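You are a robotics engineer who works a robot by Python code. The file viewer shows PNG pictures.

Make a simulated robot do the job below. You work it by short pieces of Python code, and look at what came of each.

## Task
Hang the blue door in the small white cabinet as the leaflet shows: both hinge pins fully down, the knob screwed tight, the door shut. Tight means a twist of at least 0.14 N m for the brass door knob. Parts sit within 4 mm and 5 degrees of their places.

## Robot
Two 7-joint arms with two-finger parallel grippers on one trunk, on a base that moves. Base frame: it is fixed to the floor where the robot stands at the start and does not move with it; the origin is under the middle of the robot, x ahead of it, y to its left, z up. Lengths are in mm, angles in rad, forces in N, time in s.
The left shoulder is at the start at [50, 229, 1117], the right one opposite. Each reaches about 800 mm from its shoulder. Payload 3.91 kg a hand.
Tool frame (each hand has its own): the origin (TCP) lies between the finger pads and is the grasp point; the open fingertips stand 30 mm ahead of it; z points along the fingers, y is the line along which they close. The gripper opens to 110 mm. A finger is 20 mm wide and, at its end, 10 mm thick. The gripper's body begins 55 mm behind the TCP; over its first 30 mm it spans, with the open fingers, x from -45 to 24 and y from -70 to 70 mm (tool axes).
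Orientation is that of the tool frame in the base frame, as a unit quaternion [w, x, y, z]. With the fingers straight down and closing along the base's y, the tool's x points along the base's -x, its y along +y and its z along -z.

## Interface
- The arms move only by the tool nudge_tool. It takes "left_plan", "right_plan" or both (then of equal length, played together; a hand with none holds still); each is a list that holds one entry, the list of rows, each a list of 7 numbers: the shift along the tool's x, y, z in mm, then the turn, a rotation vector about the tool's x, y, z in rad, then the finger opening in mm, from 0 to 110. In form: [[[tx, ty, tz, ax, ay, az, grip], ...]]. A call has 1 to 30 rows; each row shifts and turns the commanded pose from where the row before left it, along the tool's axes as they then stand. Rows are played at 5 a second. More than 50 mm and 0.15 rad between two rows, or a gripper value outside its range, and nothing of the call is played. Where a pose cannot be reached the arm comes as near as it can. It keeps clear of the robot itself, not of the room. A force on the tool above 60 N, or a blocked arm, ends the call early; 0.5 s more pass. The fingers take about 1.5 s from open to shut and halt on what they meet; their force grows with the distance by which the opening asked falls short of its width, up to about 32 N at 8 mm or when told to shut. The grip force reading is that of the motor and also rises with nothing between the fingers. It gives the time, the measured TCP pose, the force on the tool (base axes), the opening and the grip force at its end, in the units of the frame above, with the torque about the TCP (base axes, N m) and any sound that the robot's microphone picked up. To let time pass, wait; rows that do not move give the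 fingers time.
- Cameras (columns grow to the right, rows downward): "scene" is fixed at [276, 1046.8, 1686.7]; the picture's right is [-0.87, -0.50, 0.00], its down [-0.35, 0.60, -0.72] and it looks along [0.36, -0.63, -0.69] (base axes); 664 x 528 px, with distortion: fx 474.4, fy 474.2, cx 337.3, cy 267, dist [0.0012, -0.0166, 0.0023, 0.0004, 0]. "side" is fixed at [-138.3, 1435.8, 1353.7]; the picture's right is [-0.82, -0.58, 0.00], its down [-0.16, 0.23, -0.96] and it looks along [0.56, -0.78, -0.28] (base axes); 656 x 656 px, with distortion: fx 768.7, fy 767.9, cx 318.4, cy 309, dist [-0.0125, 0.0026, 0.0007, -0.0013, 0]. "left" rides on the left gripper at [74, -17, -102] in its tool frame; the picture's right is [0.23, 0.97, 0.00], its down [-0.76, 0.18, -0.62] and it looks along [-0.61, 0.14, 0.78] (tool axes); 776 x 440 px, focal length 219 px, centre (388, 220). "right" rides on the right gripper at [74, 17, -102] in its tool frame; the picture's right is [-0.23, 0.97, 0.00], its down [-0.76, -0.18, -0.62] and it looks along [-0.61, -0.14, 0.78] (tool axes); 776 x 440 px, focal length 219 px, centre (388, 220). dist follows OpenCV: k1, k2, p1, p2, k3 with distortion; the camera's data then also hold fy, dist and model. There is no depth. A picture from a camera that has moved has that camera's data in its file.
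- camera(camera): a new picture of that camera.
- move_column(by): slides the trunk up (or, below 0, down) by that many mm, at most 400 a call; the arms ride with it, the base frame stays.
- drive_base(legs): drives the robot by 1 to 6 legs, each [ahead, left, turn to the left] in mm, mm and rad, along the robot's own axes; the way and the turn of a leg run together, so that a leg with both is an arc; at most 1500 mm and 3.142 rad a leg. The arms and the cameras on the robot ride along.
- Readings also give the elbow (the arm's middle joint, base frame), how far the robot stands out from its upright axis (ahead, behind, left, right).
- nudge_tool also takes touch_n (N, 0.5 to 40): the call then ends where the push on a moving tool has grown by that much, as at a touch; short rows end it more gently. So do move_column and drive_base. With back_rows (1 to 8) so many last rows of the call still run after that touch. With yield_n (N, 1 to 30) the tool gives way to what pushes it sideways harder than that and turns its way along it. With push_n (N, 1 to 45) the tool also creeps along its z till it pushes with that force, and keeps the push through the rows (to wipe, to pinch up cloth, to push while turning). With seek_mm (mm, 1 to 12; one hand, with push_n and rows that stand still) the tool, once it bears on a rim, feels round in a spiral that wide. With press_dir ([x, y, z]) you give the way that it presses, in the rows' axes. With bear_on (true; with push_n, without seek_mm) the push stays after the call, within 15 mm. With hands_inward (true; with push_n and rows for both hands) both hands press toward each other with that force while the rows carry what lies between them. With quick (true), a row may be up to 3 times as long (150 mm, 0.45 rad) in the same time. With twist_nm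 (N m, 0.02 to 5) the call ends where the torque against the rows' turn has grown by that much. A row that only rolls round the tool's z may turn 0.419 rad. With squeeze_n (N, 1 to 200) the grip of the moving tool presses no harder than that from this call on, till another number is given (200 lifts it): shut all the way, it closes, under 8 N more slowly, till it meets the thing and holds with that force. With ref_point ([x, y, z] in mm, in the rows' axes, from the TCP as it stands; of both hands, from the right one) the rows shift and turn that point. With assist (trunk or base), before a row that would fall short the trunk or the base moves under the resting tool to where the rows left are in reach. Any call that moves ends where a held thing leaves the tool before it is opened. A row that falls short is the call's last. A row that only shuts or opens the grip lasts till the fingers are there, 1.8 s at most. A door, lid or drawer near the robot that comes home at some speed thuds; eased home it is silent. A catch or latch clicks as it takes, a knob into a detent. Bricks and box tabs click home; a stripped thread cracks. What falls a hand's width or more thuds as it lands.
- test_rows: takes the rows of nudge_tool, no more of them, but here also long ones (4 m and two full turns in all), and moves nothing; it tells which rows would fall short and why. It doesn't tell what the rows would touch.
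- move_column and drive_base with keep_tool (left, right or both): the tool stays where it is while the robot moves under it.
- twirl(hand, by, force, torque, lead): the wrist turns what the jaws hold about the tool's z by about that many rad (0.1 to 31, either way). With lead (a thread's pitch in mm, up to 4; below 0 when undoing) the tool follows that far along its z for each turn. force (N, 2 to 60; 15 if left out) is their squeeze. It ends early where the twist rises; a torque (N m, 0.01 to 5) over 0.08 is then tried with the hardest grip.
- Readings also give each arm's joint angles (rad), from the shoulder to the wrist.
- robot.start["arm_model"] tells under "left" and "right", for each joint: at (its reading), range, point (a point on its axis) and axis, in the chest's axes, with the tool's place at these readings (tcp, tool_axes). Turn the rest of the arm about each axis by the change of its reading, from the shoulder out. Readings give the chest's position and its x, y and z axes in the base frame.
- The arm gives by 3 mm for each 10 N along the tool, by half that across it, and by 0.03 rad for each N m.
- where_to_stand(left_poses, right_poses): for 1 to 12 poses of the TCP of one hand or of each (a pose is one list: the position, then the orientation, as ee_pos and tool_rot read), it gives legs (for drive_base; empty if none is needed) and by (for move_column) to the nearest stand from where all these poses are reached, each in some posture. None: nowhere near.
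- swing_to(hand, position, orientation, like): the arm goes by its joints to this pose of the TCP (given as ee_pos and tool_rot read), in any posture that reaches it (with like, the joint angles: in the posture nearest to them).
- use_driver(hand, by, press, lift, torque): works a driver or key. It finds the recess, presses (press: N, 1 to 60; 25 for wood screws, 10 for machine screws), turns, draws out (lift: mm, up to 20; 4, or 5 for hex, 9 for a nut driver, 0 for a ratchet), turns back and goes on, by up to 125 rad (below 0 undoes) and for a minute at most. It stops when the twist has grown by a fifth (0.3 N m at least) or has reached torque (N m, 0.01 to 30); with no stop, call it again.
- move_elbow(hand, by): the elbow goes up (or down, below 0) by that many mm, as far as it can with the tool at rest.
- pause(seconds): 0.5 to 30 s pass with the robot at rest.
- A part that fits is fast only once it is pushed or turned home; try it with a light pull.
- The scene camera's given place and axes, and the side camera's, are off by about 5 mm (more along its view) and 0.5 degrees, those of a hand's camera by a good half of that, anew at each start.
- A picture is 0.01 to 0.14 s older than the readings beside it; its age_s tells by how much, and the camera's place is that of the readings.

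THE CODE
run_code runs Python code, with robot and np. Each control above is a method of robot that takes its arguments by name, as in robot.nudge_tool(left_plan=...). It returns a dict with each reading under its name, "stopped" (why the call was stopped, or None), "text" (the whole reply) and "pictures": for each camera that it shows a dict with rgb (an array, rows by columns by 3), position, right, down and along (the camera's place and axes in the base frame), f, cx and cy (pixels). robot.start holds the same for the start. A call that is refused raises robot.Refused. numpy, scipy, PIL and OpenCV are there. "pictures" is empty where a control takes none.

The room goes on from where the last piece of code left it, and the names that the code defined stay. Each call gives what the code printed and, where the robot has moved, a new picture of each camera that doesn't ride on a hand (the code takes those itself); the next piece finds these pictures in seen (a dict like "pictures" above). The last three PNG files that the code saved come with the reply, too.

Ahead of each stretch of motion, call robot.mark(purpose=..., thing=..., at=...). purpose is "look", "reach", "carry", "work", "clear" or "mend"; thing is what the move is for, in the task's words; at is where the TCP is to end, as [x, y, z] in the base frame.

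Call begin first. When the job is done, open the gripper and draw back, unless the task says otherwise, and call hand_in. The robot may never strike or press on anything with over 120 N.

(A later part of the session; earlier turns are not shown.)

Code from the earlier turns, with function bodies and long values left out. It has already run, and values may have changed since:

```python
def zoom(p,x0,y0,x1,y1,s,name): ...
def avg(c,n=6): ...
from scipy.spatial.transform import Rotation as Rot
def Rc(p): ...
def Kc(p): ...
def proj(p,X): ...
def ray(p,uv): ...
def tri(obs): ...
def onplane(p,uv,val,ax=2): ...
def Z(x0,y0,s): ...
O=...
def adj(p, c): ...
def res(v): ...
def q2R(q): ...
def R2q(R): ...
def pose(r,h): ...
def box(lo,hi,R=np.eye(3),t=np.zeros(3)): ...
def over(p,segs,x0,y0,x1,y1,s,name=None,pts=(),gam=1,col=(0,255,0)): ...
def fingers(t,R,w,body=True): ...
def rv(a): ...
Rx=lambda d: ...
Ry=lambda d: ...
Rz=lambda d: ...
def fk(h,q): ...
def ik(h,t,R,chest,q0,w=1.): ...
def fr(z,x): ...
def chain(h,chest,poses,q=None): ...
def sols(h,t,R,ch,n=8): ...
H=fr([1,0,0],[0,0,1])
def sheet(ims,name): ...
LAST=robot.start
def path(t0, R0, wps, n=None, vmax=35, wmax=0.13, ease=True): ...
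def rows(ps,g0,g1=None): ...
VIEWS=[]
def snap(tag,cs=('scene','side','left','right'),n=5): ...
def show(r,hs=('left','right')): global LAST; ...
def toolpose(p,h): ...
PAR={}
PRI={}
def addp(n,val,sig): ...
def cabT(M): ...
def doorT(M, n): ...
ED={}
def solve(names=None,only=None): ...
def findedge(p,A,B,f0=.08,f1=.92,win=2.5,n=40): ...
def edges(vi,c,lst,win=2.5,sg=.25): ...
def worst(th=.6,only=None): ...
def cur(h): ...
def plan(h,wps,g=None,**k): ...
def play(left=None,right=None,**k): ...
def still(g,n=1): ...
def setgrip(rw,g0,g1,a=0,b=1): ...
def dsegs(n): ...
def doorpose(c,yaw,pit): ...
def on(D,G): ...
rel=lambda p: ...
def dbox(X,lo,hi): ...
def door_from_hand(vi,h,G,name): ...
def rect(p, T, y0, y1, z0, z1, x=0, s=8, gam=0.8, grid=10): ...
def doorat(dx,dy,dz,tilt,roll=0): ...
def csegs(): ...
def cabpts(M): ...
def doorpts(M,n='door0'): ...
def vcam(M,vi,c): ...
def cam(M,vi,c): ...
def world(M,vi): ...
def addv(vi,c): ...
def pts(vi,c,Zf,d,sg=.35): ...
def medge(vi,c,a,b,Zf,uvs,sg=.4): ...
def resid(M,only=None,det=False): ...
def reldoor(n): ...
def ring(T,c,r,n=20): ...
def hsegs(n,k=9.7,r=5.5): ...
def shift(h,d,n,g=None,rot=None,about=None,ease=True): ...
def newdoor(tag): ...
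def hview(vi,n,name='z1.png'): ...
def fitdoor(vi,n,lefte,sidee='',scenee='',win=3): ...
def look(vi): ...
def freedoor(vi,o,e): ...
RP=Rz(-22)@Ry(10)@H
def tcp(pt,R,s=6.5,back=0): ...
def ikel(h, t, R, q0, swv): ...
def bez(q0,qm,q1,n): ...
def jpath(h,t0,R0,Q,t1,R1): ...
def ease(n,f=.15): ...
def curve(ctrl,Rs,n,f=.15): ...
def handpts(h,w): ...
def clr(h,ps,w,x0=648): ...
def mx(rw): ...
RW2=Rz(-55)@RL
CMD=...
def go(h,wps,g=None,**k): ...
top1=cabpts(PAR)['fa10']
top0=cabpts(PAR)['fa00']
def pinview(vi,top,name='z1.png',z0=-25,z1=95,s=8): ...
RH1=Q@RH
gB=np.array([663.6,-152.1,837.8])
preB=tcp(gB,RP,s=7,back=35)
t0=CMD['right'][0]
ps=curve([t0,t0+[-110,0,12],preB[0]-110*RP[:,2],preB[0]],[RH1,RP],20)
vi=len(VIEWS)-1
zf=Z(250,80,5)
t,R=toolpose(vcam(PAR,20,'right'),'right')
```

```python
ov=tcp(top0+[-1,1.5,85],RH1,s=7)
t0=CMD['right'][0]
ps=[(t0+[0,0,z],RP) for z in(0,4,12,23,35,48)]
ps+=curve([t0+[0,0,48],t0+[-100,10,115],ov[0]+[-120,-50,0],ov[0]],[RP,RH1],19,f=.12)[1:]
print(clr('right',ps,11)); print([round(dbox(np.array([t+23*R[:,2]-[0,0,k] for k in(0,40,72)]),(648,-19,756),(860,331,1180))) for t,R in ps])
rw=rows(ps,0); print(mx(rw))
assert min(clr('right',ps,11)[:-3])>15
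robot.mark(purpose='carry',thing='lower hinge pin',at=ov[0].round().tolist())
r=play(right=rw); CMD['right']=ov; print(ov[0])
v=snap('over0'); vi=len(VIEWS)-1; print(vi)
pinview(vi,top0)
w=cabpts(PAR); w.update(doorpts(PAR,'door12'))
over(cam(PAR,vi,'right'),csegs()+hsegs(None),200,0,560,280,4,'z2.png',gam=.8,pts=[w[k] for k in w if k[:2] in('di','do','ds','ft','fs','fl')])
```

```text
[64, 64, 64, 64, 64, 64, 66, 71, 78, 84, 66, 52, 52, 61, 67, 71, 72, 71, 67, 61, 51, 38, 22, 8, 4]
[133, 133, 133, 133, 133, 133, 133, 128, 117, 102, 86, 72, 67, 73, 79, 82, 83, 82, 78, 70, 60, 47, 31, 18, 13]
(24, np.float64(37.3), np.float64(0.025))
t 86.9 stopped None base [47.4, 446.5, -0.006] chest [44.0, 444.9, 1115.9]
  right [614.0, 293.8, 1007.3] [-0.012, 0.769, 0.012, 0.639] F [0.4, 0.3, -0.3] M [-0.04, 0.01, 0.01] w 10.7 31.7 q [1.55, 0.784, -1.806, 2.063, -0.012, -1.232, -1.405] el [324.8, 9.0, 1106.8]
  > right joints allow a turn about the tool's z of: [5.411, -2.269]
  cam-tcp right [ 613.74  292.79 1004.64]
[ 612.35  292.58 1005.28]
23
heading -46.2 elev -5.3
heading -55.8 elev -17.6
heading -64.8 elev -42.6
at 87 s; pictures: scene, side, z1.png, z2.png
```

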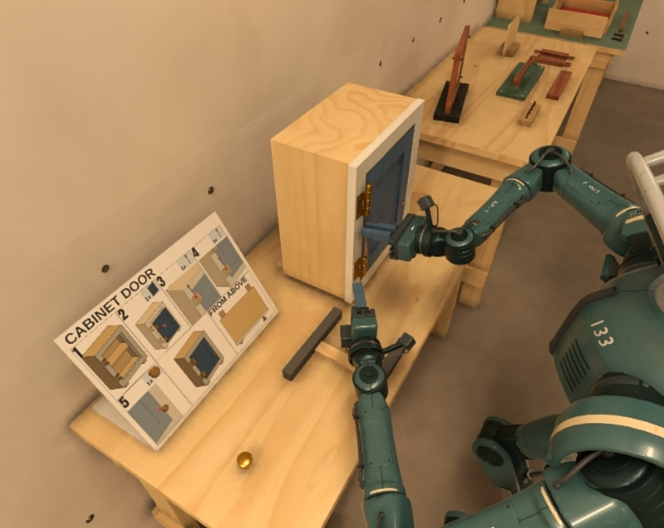

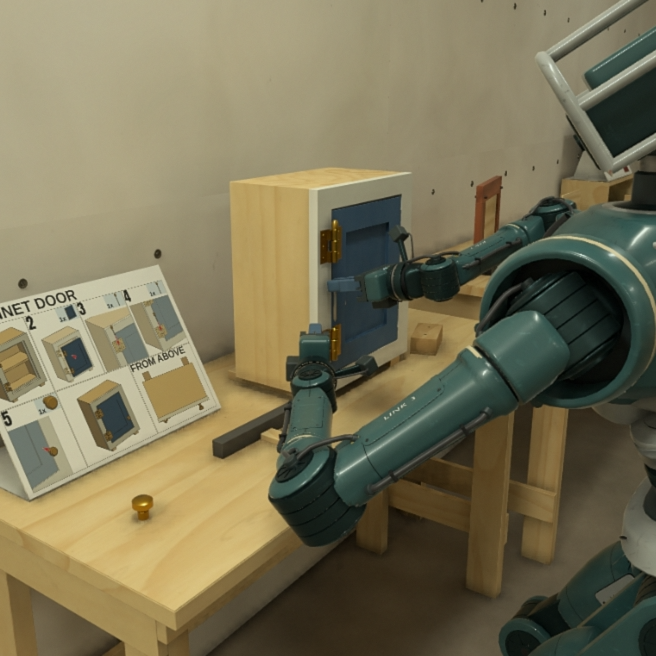

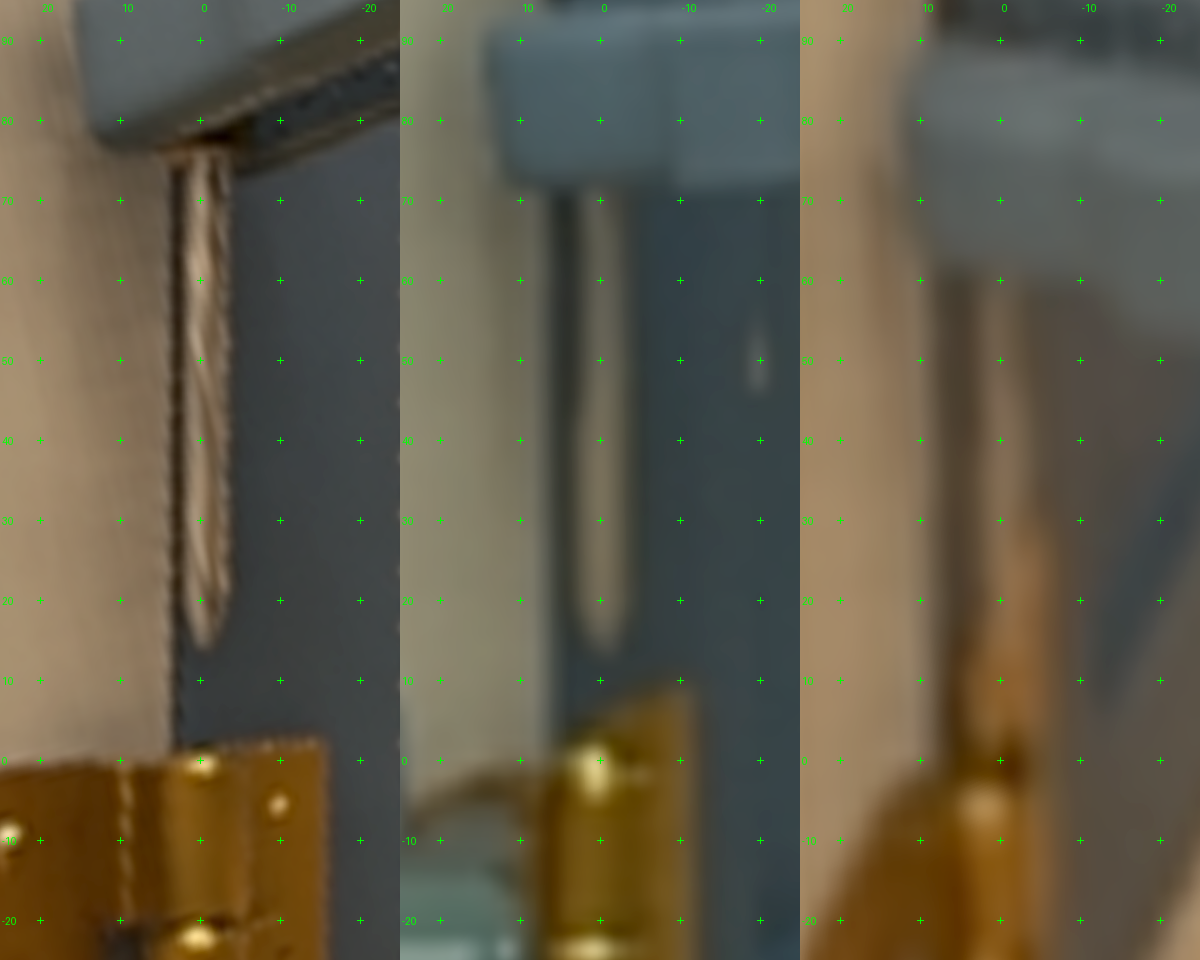

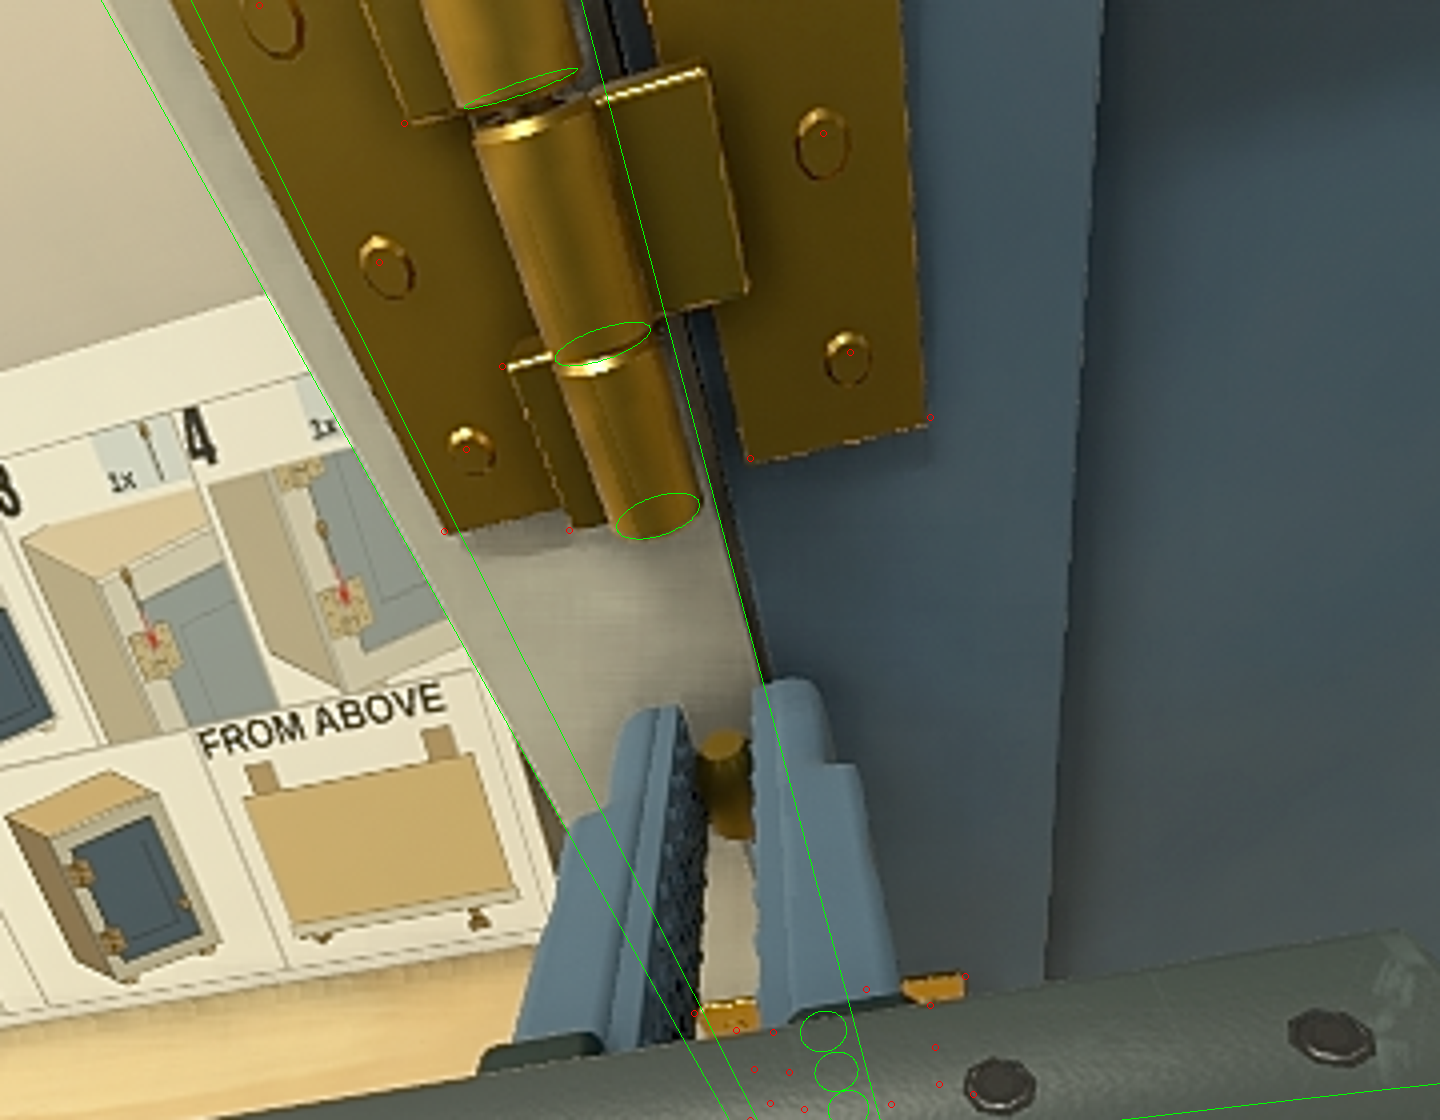

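```python
zf=Z(200,0,4)
pts(23,'right',zf,{'fl1-':(449,535),'fs12':(470,450),'fs11':(385,267),'ft11':(411,125),'ft12':(506,366),'ft13':(572,529)},.5)
edges(23,'right','cBL cTL .45 .8,oBL oTL .58 .68',win=2,sg=.4); ED.pop((23,'right','cBL','cTL'),None)
medge(23,'right','cBL','cTL',zf,[(266,295),(540,780)])
solve(['v23right'],only=[23]); worst(.5,[23])
t,R=toolpose(vcam(PAR,23,'right'),'right'); print(t,t+23*R[:,2]-top0,np.degrees(Rot.from_matrix(R@RH1.T).as_rotvec()))
p=cam(PAR,23,'right'); print('head top',onplane(p,zf(725,746),top0[2]+75.5+16)-top0)
print('leaf corner',onplane(p,zf(963,971),646.0,0),doorpts(PAR,'door12')['di0+'])
```

```text
v23right [-0.26  0.38 -0.75  0.07  0.09  0.  ] +- [0.36 0.44 0.49 0.15 0.13 0.14]
rms 1.0116096491220317
(23, 'right', 'fl1-') [-0.64 -0.63]
(23, 'right', 'fs11') [-0.43 -0.56]
(23, 'right', 'ft11') [-0.51  0.81]
(23, 'right', 'ft13') [-0.17  0.59]
(23, 'right', 'oBL', 'oTL') [-0.73 -0.56]
(23, 'right', 'cBL', 'cTL') [-0.85  0.03]
[ 613.08  292.77 1005.07] [-0.27  1.6  84.81] [ 0.05 -0.05 -0.23]
head top [-2.61  0.6  91.5 ]
leaf corner [646.   257.55 917.41] [645.79 257.23 915.77]
at 87 s; pictures: none, as the robot has not moved
```

```python
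robot.mark(purpose='work',thing='lower hinge pin (push it down)',at=[613,292,930])
t1=CMD['right'][0]+[.9,-.8,-7]
rw=go('right',[(t1,RH1)],n=2,ease=False)+go('right',[(t1-[0,0,16],RH1)],n=5,ease=False)
r=play(right=rw,touch_n=9)
if r['stopped'] is None and np.linalg.norm(r['right_ft_force'])<7:
    r=play(right=go('right',[(t1-[0,0,60],RH1)],n=14,ease=False)+go('right',[(t1-[0,0,71.5],RH1)],n=7,ease=False)+still(0,4),touch_n=22)
v=snap('pin0'); vi=len(VIEWS)-1; print(vi)
pinview(vi,top0,z0=-70,z1=50)
sheet([over(VIEWS[k]['right'],[],350,160,430,270,5,gam=.8) for k in(23,19,vi)],'z2.png')
```

```text
t 88.7 stopped None base [47.4, 446.5, -0.006] chest [45.0, 446.0, 1116.0]
  right [614.7, 293.2, 982.5] [-0.012, 0.767, 0.013, 0.641] F [1.7, 0.2, 0.6] M [0.04, -0.14, -0.01] w 10.7 32.3 q [1.52, 0.773, -1.848, 2.039, -0.079, -1.225, -1.353] el [325.8, 12.0, 1097.2]
  > right joints allow a turn about the tool's z of: [5.411, -2.269]
  cam-tcp right [614.34 293.54 981.85]
t 93.9 stopped None base [47.4, 446.5, -0.006] chest [44.3, 445.8, 1115.1]
  right [614.8, 293.0, 930.7] [-0.013, 0.764, 0.013, 0.645] F [1.7, 0.0, 9.1] M [0.03, -0.16, 0.02] w 10.7 32.1 q [1.398, 0.738, -1.881, 1.96, -0.23, -1.22, -1.269] el [335.5, 24.0, 1068.4]
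  > right joints allow a turn about the tool's z of: [5.585, -2.269]
  cam-tcp right [613.94 292.67 930.12]
24
heading -46.2 elev -5.3
heading -55.8 elev -17.6
heading -64.8 elev -42.6
at 94 s; pictures: scene, side, z1.png, z2.png
```

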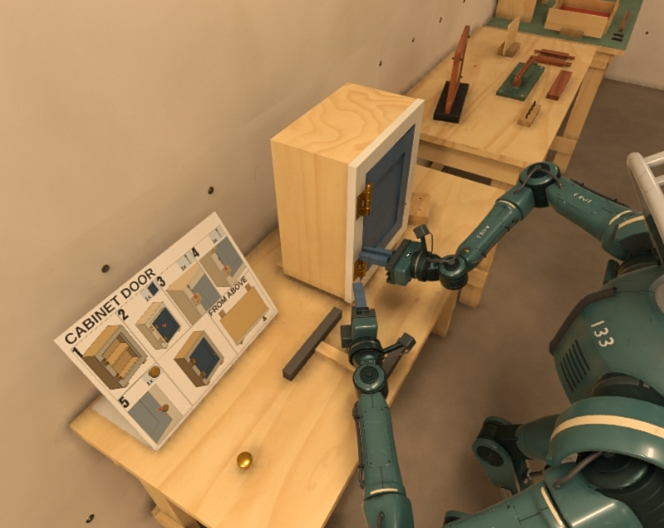

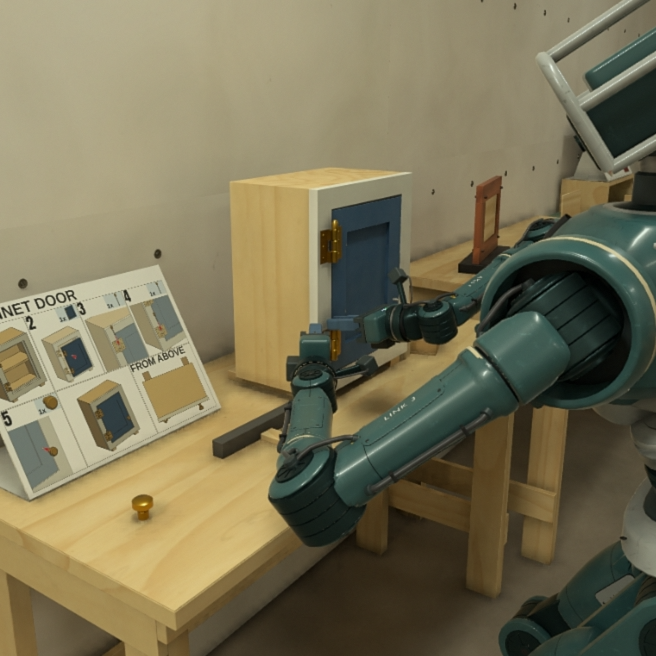

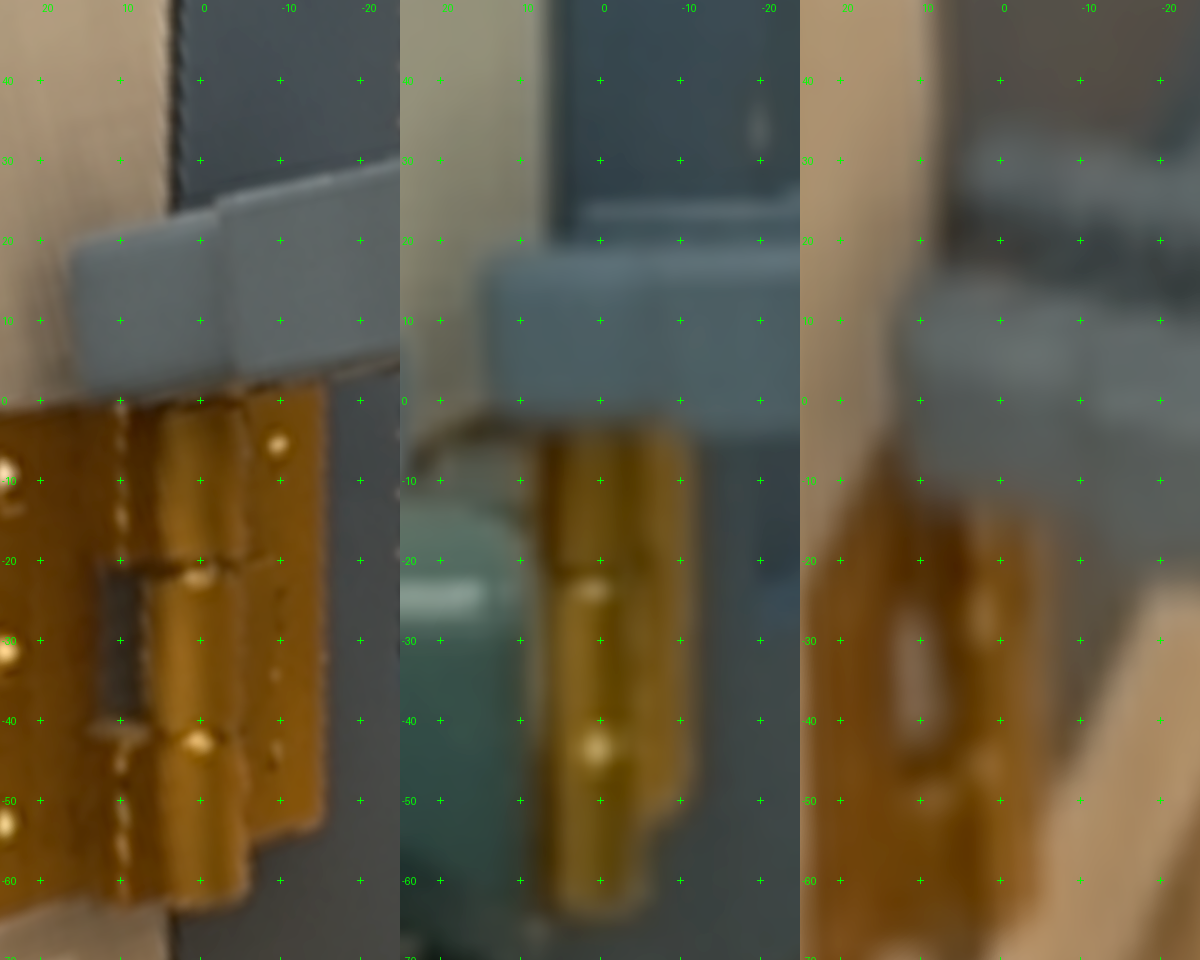

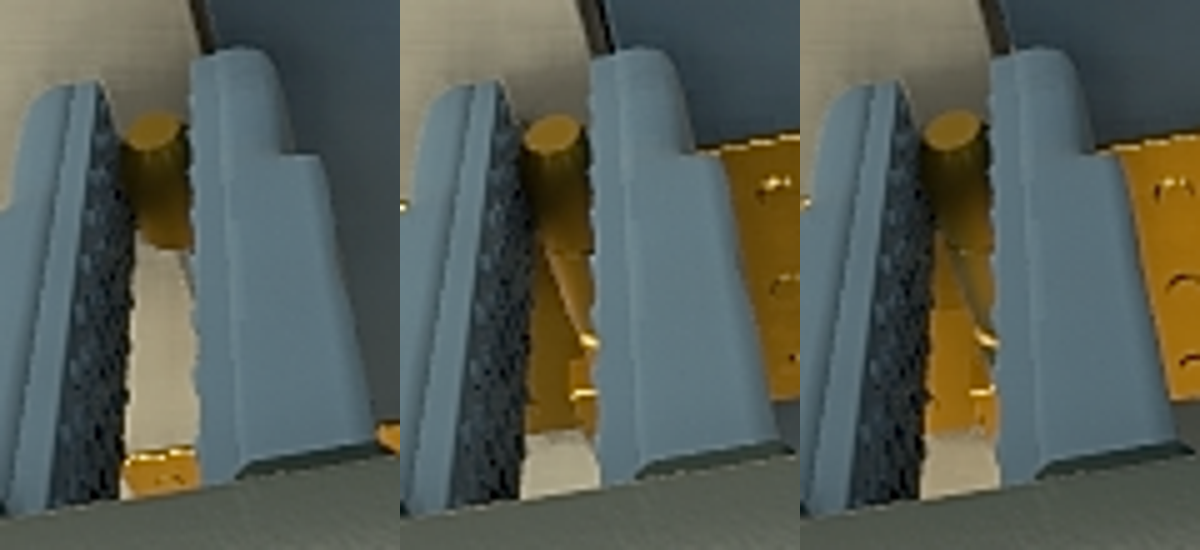

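```python
kb,e=tri([(cam(PAR,0,c),uv) for c,uv in O['knob'].items()]); print(kb,e)
td,Rd=doorT(PAR,'door0'); print('stud',Rd.T@(PAR['P_studtop']-td),Rd.T@(PAR['P_studbase']-td))
ims=[]
for c in('side','scene','right'):
    p=cam(PAR,0,c); X=np.array([kb[0],kb[1],756.]); d=X-p['position']; ims.append(rect(p,(X,Rz(np.degrees(np.arctan2(d[1],d[0])))),-22,22,-15,55,0,10,.8,5)); print(np.degrees(np.arctan2(d[2],np.hypot(*d[:2]))))
sheet(ims,'z1.png')
ql=np.array(LAST['left_joint angles'])
RK=fr([0,0,-1],[-.5,-1,0])
for n_,t,R in [('pre',(629,785,850),RK),('at',(629,785,803),RK)]:
    q,e,el=ikel('left',np.array(t,float),R,np.array([1.2,.86,-1.5,1,1.5,-1.3,1.3]),(0,1,-.3)); print(n_,q.round(2),e.round(1),el.round())
RS=fr([1,0,0],[0,-1,-.5])
q,e,el=ikel('left',np.array([585,53+495,920.]),RS,np.array([.8,.8,-1.2,2,0,-1,2]),(0,1,-.3)); print(q.round(2),e.round(1),el.round())
preK=(np.array([kb[0],kb[1],850]),RK)
psl=curve([CMD['left'][0],(560,620,930),(620,775,900),preK[0]],[RW2,RK],20); print(mx(rows(psl,64)))
print(robot.test_rows(left_plan=[rows(psl+[(preK[0]-[0,0,47],RK),(preK[0]+[-10,-20,20],RK),(np.array([550,548,920.]),RS),(np.array([600,548,920.]),RS)],64)])['text'])
```

```text
[628.77 785.97 785.36] [[0.3, -0.0], [0.0, 0.5], [0.2, 0.4]]
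stud [ -12.16 -103.63   97.18] [   0.15 -102.86   97.03]
-30.726955839230325
-64.91401148713182
-30.741334301990236
pre [ 1.25  0.68 -1.2   1.03  1.27 -1.58  1.41] 0.0 [ 337.  855. 1043.]
at [ 1.18  0.65 -1.21  0.96  1.25 -1.49  1.38] 0.0 [ 336.  847. 1024.]
[ 0.75  0.58 -1.29  1.93 -0.68 -1.24  2.64] 0.0 [284. 827. 923.]
(20, np.float64(29.8), np.float64(0.096))
every row is in reach
at 94 s; pictures: scene, side, z1.png
```

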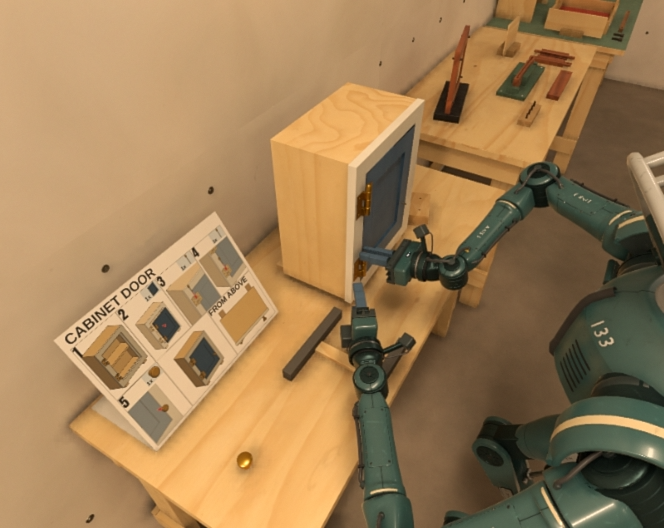

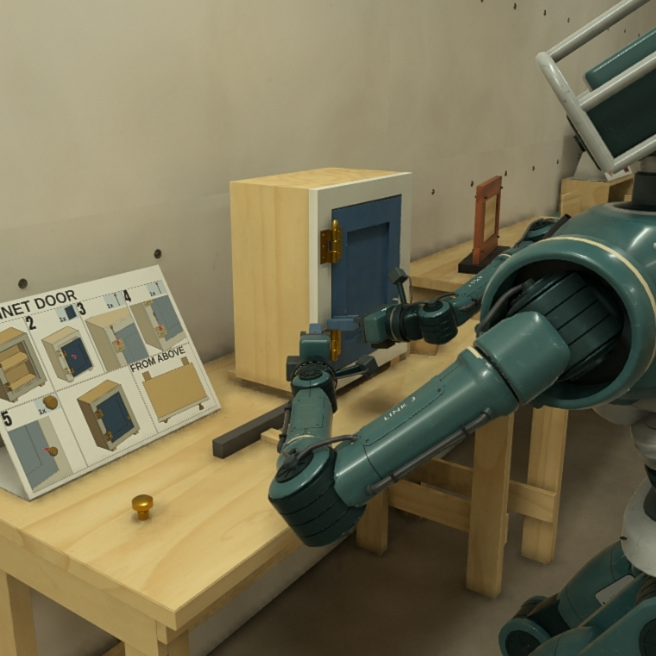

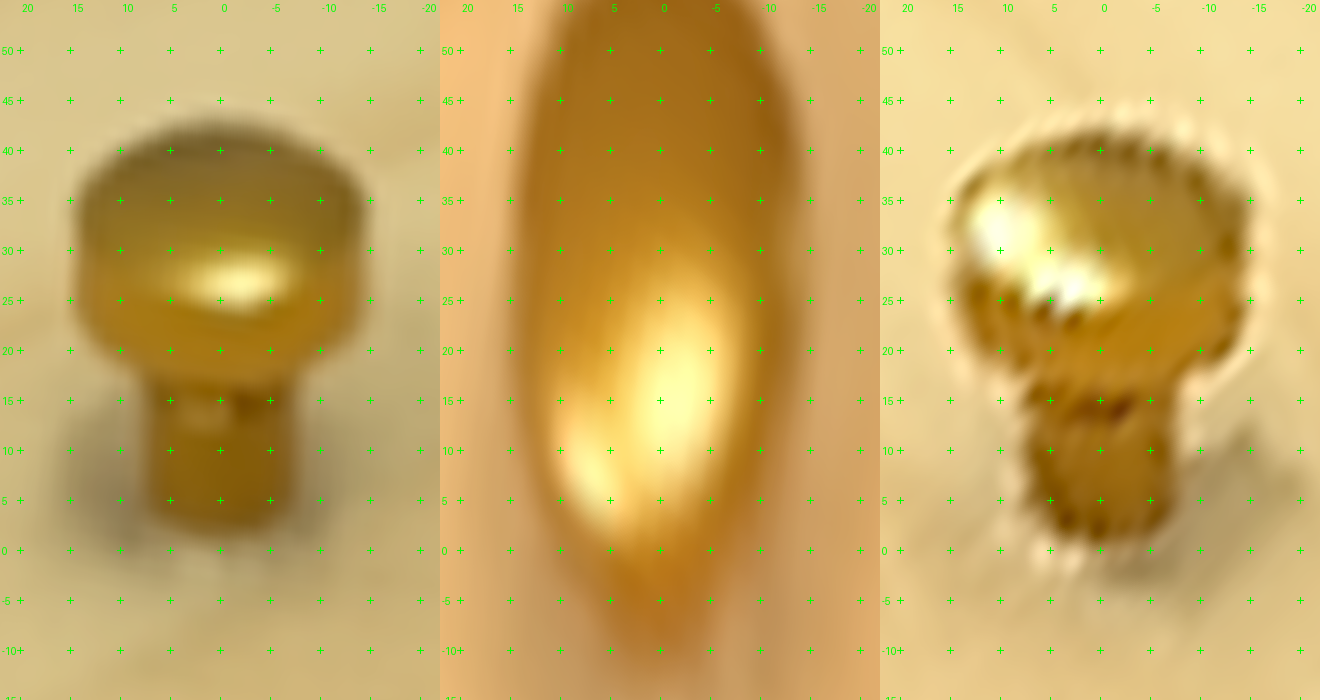

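```python
robot.mark(purpose='clear',thing='lower hinge pin',at=[535,283,950])
r=play(right=go('right',[(CMD['right'][0]+[0,0,4],RH1)],n=1,ease=False)+still(30,1))
t0=CMD['right'][0]; RPK=Rz(24)@Ry(10)@H
psr=curve([t0,t0+[-45,0,6],(535,283,950)],[RH1,RH1,RPK],10); psr+=[psr[-1]]*10
robot.mark(purpose='reach',thing='brass door knob',at=[629,786,803])
r=play(left=setgrip(rows(psl,64),64,52,.3,.5),right=rows(psr,30)); CMD['left']=preK; CMD['right']=psr[-1]
v=snap('preK'); vi=len(VIEWS)-1; print(vi)
addv(vi,'left'); addv(vi,'right')
Tk=(np.array([kb[0],kb[1],0]),np.eye(3))
over(cam(PAR,vi,'left'),ring(Tk,(0,0,789),15)+ring(Tk,(0,0,781),15)+ring(Tk,(0,0,761),7.5),320,120,460,240,8,'z1.png',gam=.8)
over(cam(PAR,vi,'right'),[],300,0,620,260,4,'z2.png',gam=.8)
```

```text
t 95.1 stopped None base [47.4, 446.5, -0.006] chest [44.8, 445.7, 1115.0]
  right [613.5, 292.9, 931.3] [-0.013, 0.769, 0.014, 0.639] F [0.5, -0.5, 0.4] M [0.01, -0.03, -0.01] w 30.1 0.1 q [1.401, 0.744, -1.88, 1.967, -0.215, -1.215, -1.276] el [332.1, 21.4, 1067.7]
  > right joints allow a turn about the tool's z of: [5.585, -2.269]
  cam-tcp right [613.9  292.56 928.85]
t 99.5 stopped None base [47.4, 446.5, -0.006] chest [44.9, 446.5, 1116.1]
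  left [630.6, 787.4, 849.9] [0.001, -0.525, 0.851, 0.001] F [-0.1, -0.3, 0.0] M [0.0, -0.05, 0.05] w 52.2 0.0 q [1.717, 0.632, -2.189, 1.014, 1.972, -1.201, 1.377] el [354.5, 845.2, 1141.7]
  right [537.0, 284.0, 948.8] [-0.132, 0.75, 0.158, 0.628] F [-0.6, 0.1, 0.5] M [0.02, -0.01, 0.0] w 30.1 0.0 q [1.468, 1.082, -1.974, 2.238, -0.456, -0.801, -1.253] el [254.9, -48.8, 1093.0]
  > left joints allow a turn about the tool's z of: [4.363, -1.745]
  > right joints allow a turn about the tool's z of: [6.283, -2.094]
  cam-tcp left [630.3  786.1  851.74]
  cam-tcp right [536.36 282.82 946.37]
25
at 99 s; pictures: scene, side, z1.png, z2.png
```

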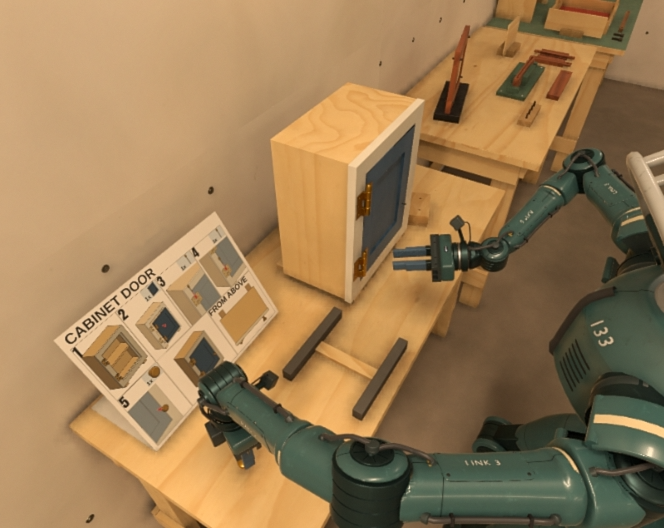

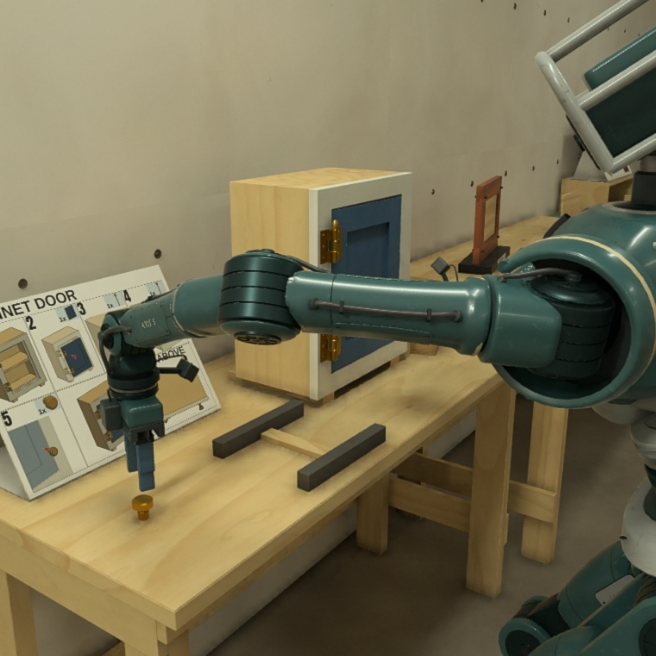

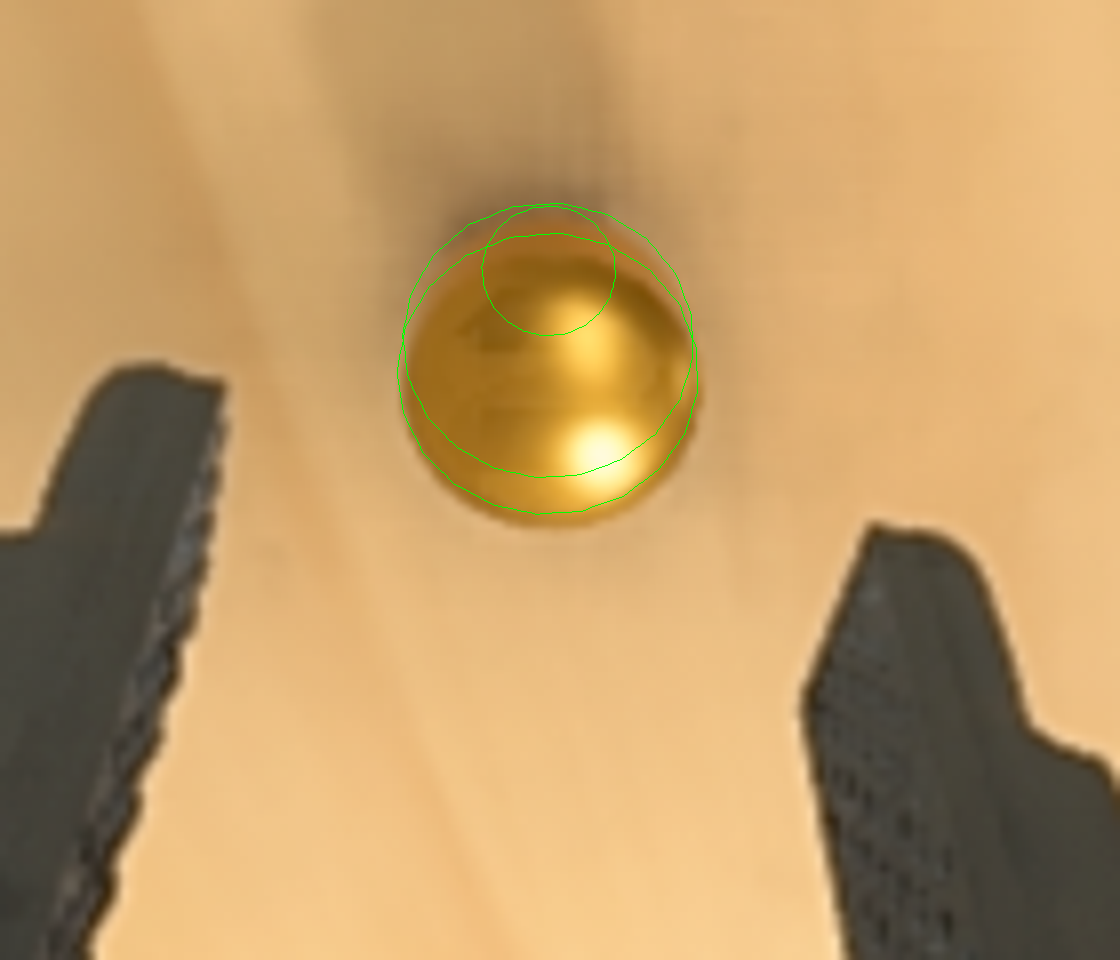

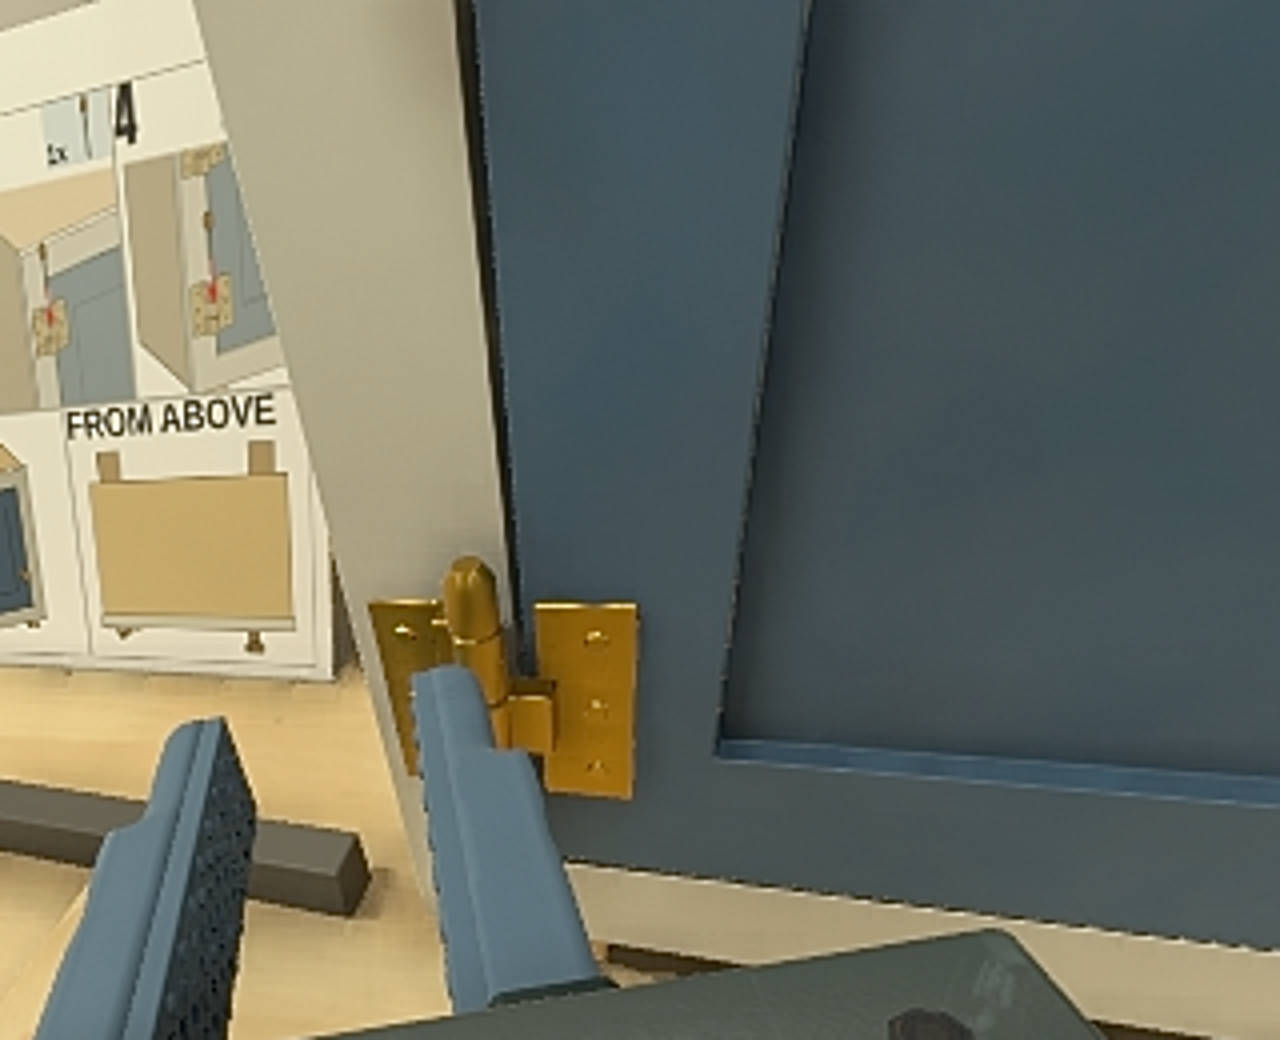

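```python
p=cam(PAR,25,'left'); t,R=toolpose(VIEWS[25]['left'],'left')
kc=onplane(p,Z(320,120,8)(551,372),785.2); print(kc,R.T@(kc-t))
ims=[]
ps_=cam(PAR,25,'side'); ims.append(over(ps_,fingers(t,R,53.5,0)+ring(Tk,(0,0,789),15)+ring(Tk,(0,0,781),15),115,435,170,528,10,gam=.7))
ims.append(over(cam(PAR,25,'scene'),fingers(t,R,53.5,0)+ring(Tk,(0,0,789),15),215,425,275,480,14,gam=.7))
sheet(ims,'z1.png')
w_=52.2/2+PAR['fing'][0]
print([( (proj(p,t+R@[sx*9.6,sy*w_,30])[0]+.5-[320,120])*8).round() for sy in(-1,1) for sx in(1,-1)])
```

```text
[628.66 786.78 785.2 ] [ 0.22  1.61 66.54]
[array([227., 384.]), array([200., 586.]), array([869., 523.]), array([797., 705.])]
at 99 s; pictures: z1.png
```

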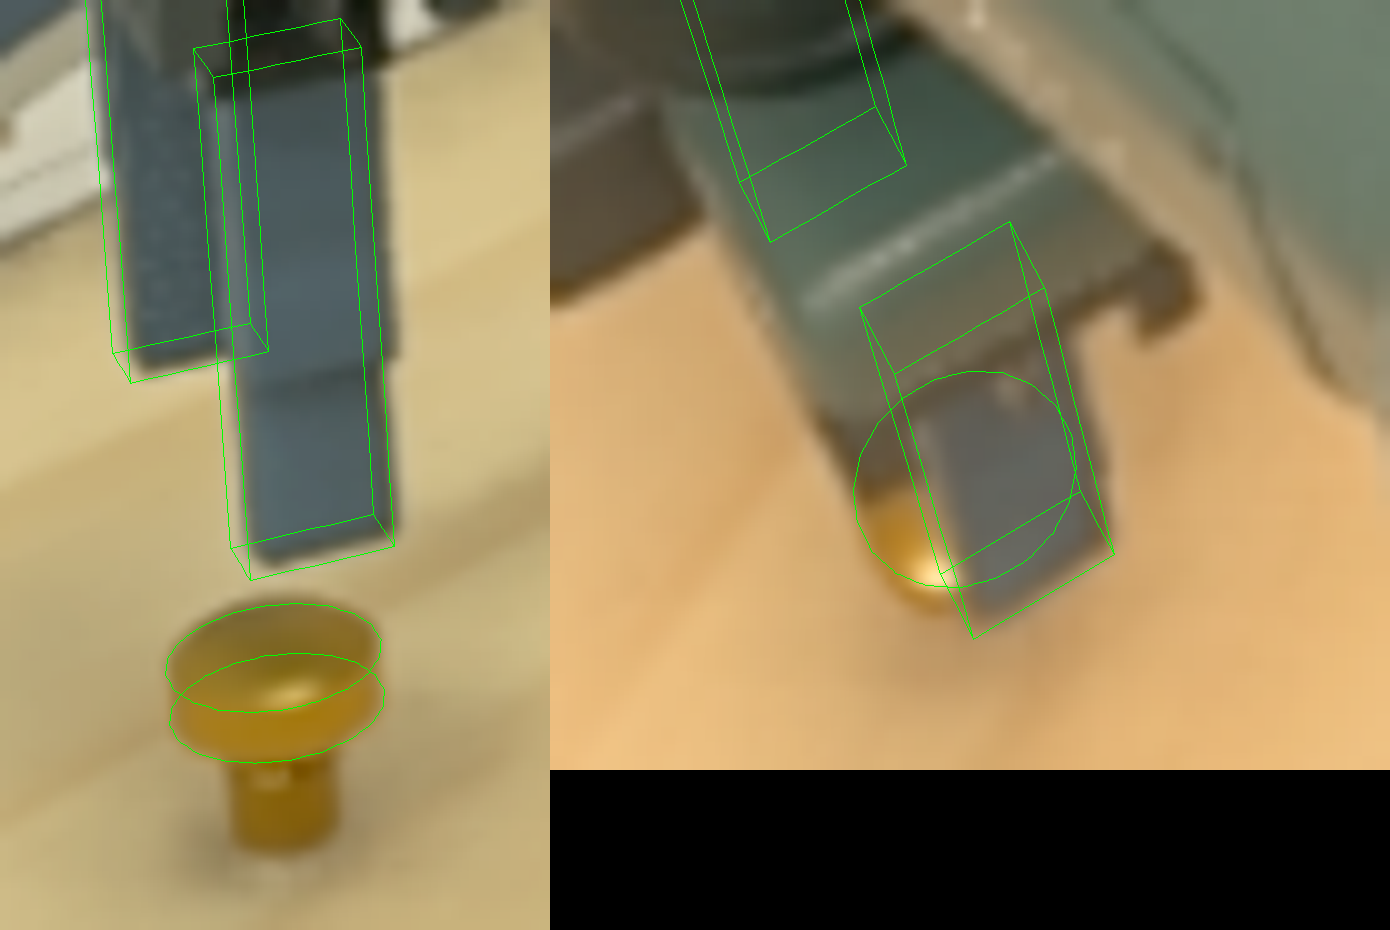

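```python
t0=CMD['left'][0]
r=play(left=go('left',[(t0+RK@[.2,1.6,48],RK)],g=40,n=6)+still(40,1))
r=play(left=still(0,2))
v=snap('gripK',('left','side'),4); vi=len(VIEWS)-1; print(vi)
def knobsegs(vi,zc,dx=0,dy=0):
    T=toolpose(vcam(PAR,vi,'left'),'left'); return ring(T,(dx,dy,zc-4),15,40)+ring(T,(dx,dy,zc+4),15,40)+ring(T,(dx,dy,zc+24),7.5)
sheet([over(cam(PAR,vi,'left'),knobsegs(vi,18.5),335,150,440,255,8,gam=.8),over(cam(PAR,vi,'side'),[],115,455,170,528,11,gam=.7)],'z1.png')
```

```text
t 101.0 stopped None base [47.4, 446.5, -0.006] chest [44.8, 446.5, 1116.1]
  left [630.9, 788.8, 802.7] [0.0, -0.525, 0.851, 0.0] F [0.0, -0.2, -1.2] M [0.03, -0.02, 0.03] w 40.2 0.0 q [1.606, 0.606, -2.166, 0.948, 1.957, -1.133, 1.354] el [361.2, 835.4, 1113.4]
  > left joints allow a turn about the tool's z of: [4.363, -1.745]
  cam-tcp left [630.05 787.86 803.68]
t 102.0 stopped None base [47.4, 446.5, -0.006] chest [44.8, 446.6, 1116.1]
  left [630.9, 788.9, 802.5] [0.0, -0.525, 0.851, 0.0] F [-0.3, -0.5, -0.7] M [0.0, 0.0, -0.02] w 28.6 31.5 q [1.606, 0.606, -2.166, 0.948, 1.957, -1.133, 1.354] el [361.2, 835.4, 1113.4]
  > left joints allow a turn about the tool's z of: [4.363, -1.745]
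  cam-tcp left [630.08 788.05 803.57]
26
at 102 s; pictures: scene, side, z1.png
```

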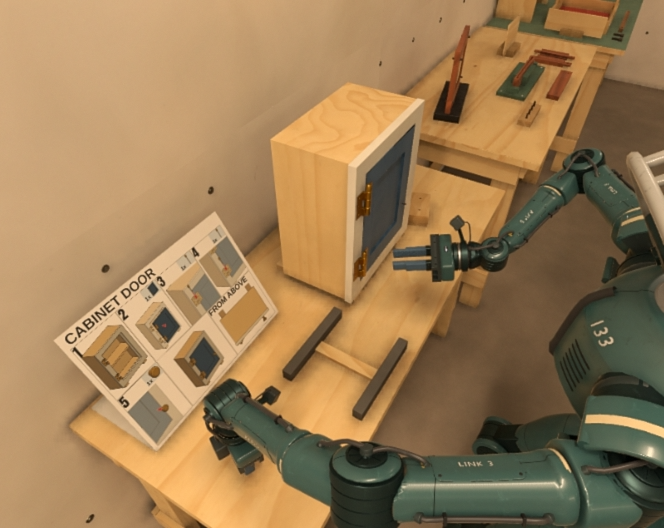

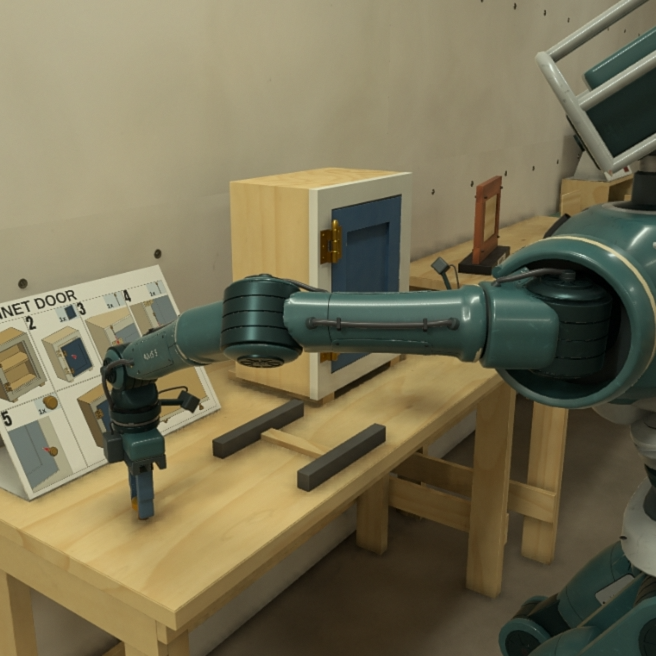

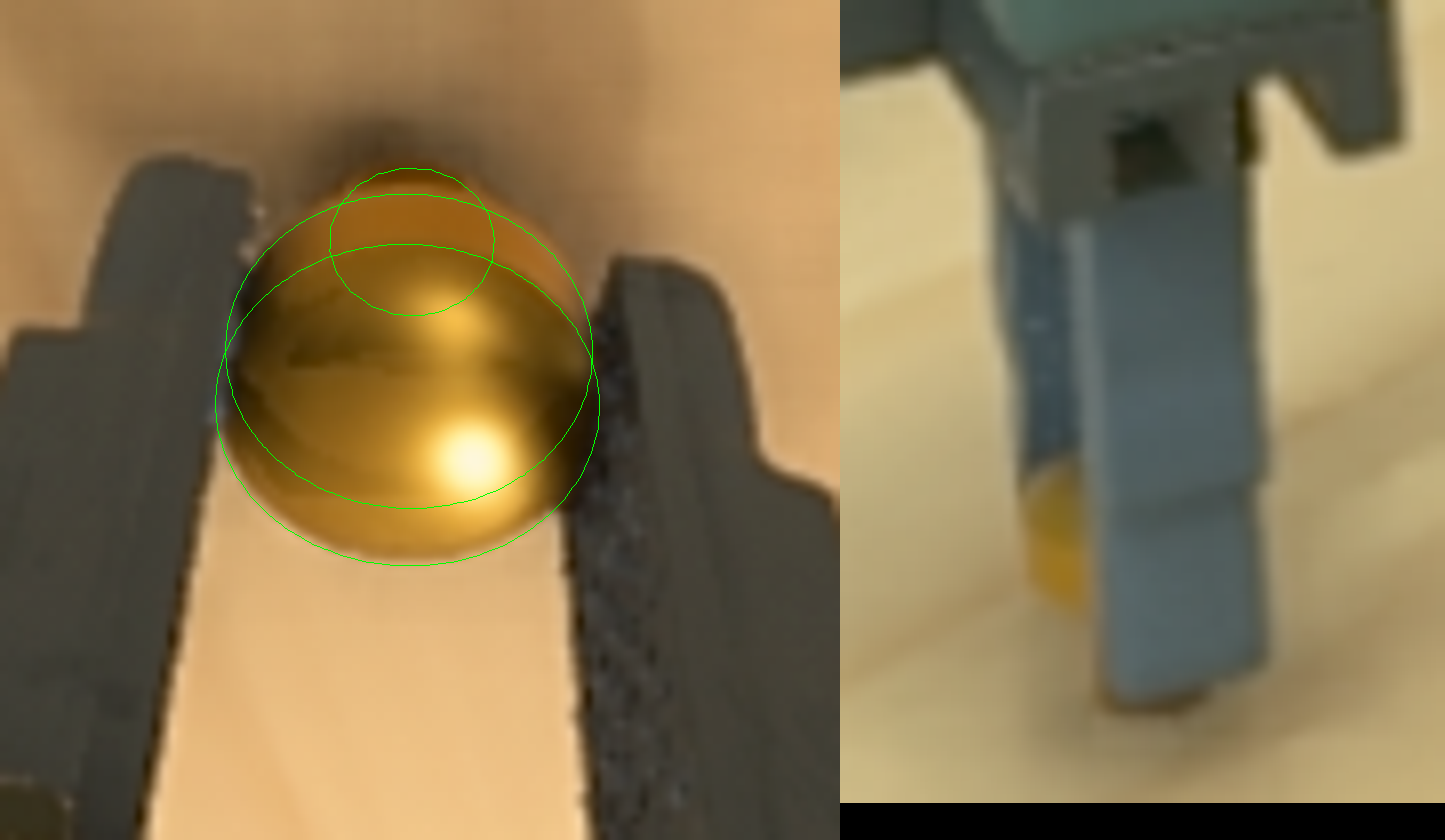

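```python
t0=CMD['left'][0]; RS=Rz(.2)@fr([1,0,0],[0,-1,-.5]); tS=np.array([552,548,920.])
ps=curve([t0,t0+[0,0,110],(560,680,925),tS],[RK,RK,RS,RS],22); rw=rows(ps,0); print(mx(rw))
print([round((handpts('left',30)@R.T+t)[:,2].min()) for t,R in ps])
tx=robot.test_rows(left_plan=[rw])['text']; print(tx)
if tx.startswith('every'):
    robot.mark(purpose='carry',thing='brass door knob',at=[592,53,920])
    r=play(left=rw); CMD['left']=(tS,RS)
    if r['stopped'] is None and r['left_gripper_width']>26:
        r=robot.drive_base(legs=[[0,-495,0]]); show(r)
v=snap('preS'); vi=len(VIEWS)-1; print(vi,cur('left')[0]); addv(vi,'left'); addv(vi,'right')
Tc=cabT(PAR); st=Tc[0]+Tc[1]@[-12,-103.3,98.7]; sb=st+[12,0,0]
over(cam(PAR,vi,'left'),csegs()+knobsegs(vi,18.5),200,40,560,260,4,'z1.png',gam=.8,pts=[st,sb])
over(cam(PAR,vi,'right'),csegs()+knobsegs(vi,18.5),60,40,420,260,4,'z2.png',gam=.8,pts=[st,sb])
```

```text
(22, np.float64(20.2), np.float64(0.126))
[772, 775, 782, 794, 807, 819, 828, 837, 844, 851, 857, 862, 867, 872, 877, 879, 874, 869, 866, 863, 862, 861, 861]
every row is in reach
t 106.7 stopped None base [47.4, 446.5, -0.006] chest [44.9, 446.5, 1116.1]
  left [555.1, 548.4, 921.8] [0.602, -0.372, 0.603, -0.368] F [0.0, -0.2, -0.8] M [0.02, -0.01, -0.02] w 28.6 31.9 q [0.888, 0.627, -1.504, 2.033, -0.648, -1.414, 2.73] el [300.6, 839.0, 948.1]
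  > left joints allow a turn about the tool's z of: [6.283, -1.047]
  cam-tcp left [552.19 547.64 922.61]
t 111.5 stopped None base [41.9, -56.3, -0.003] chest [44.0, -54.8, 1115.6]
  left [553.8, 46.0, 921.2] [0.601, -0.372, 0.604, -0.369] F [-0.1, 0.2, -0.3] M [0.0, 0.03, -0.02] w 28.6 31.9 q [0.888, 0.627, -1.506, 2.033, -0.648, -1.412, 2.731] el [302.7, 339.6, 949.8]
  right [534.0, -217.7, 949.2] [-0.13, 0.751, 0.156, 0.628] F [0.2, -0.4, 0.1] M [-0.01, 0.01, 0.02] w 30.1 0.1 q [1.456, 1.086, -1.96, 2.238, -0.452, -0.798, -1.26] el [248.1, -549.7, 1089.6]
27 [551.48  45.99 921.21]
at 112 s; pictures: scene, side, z1.png, z2.png
```

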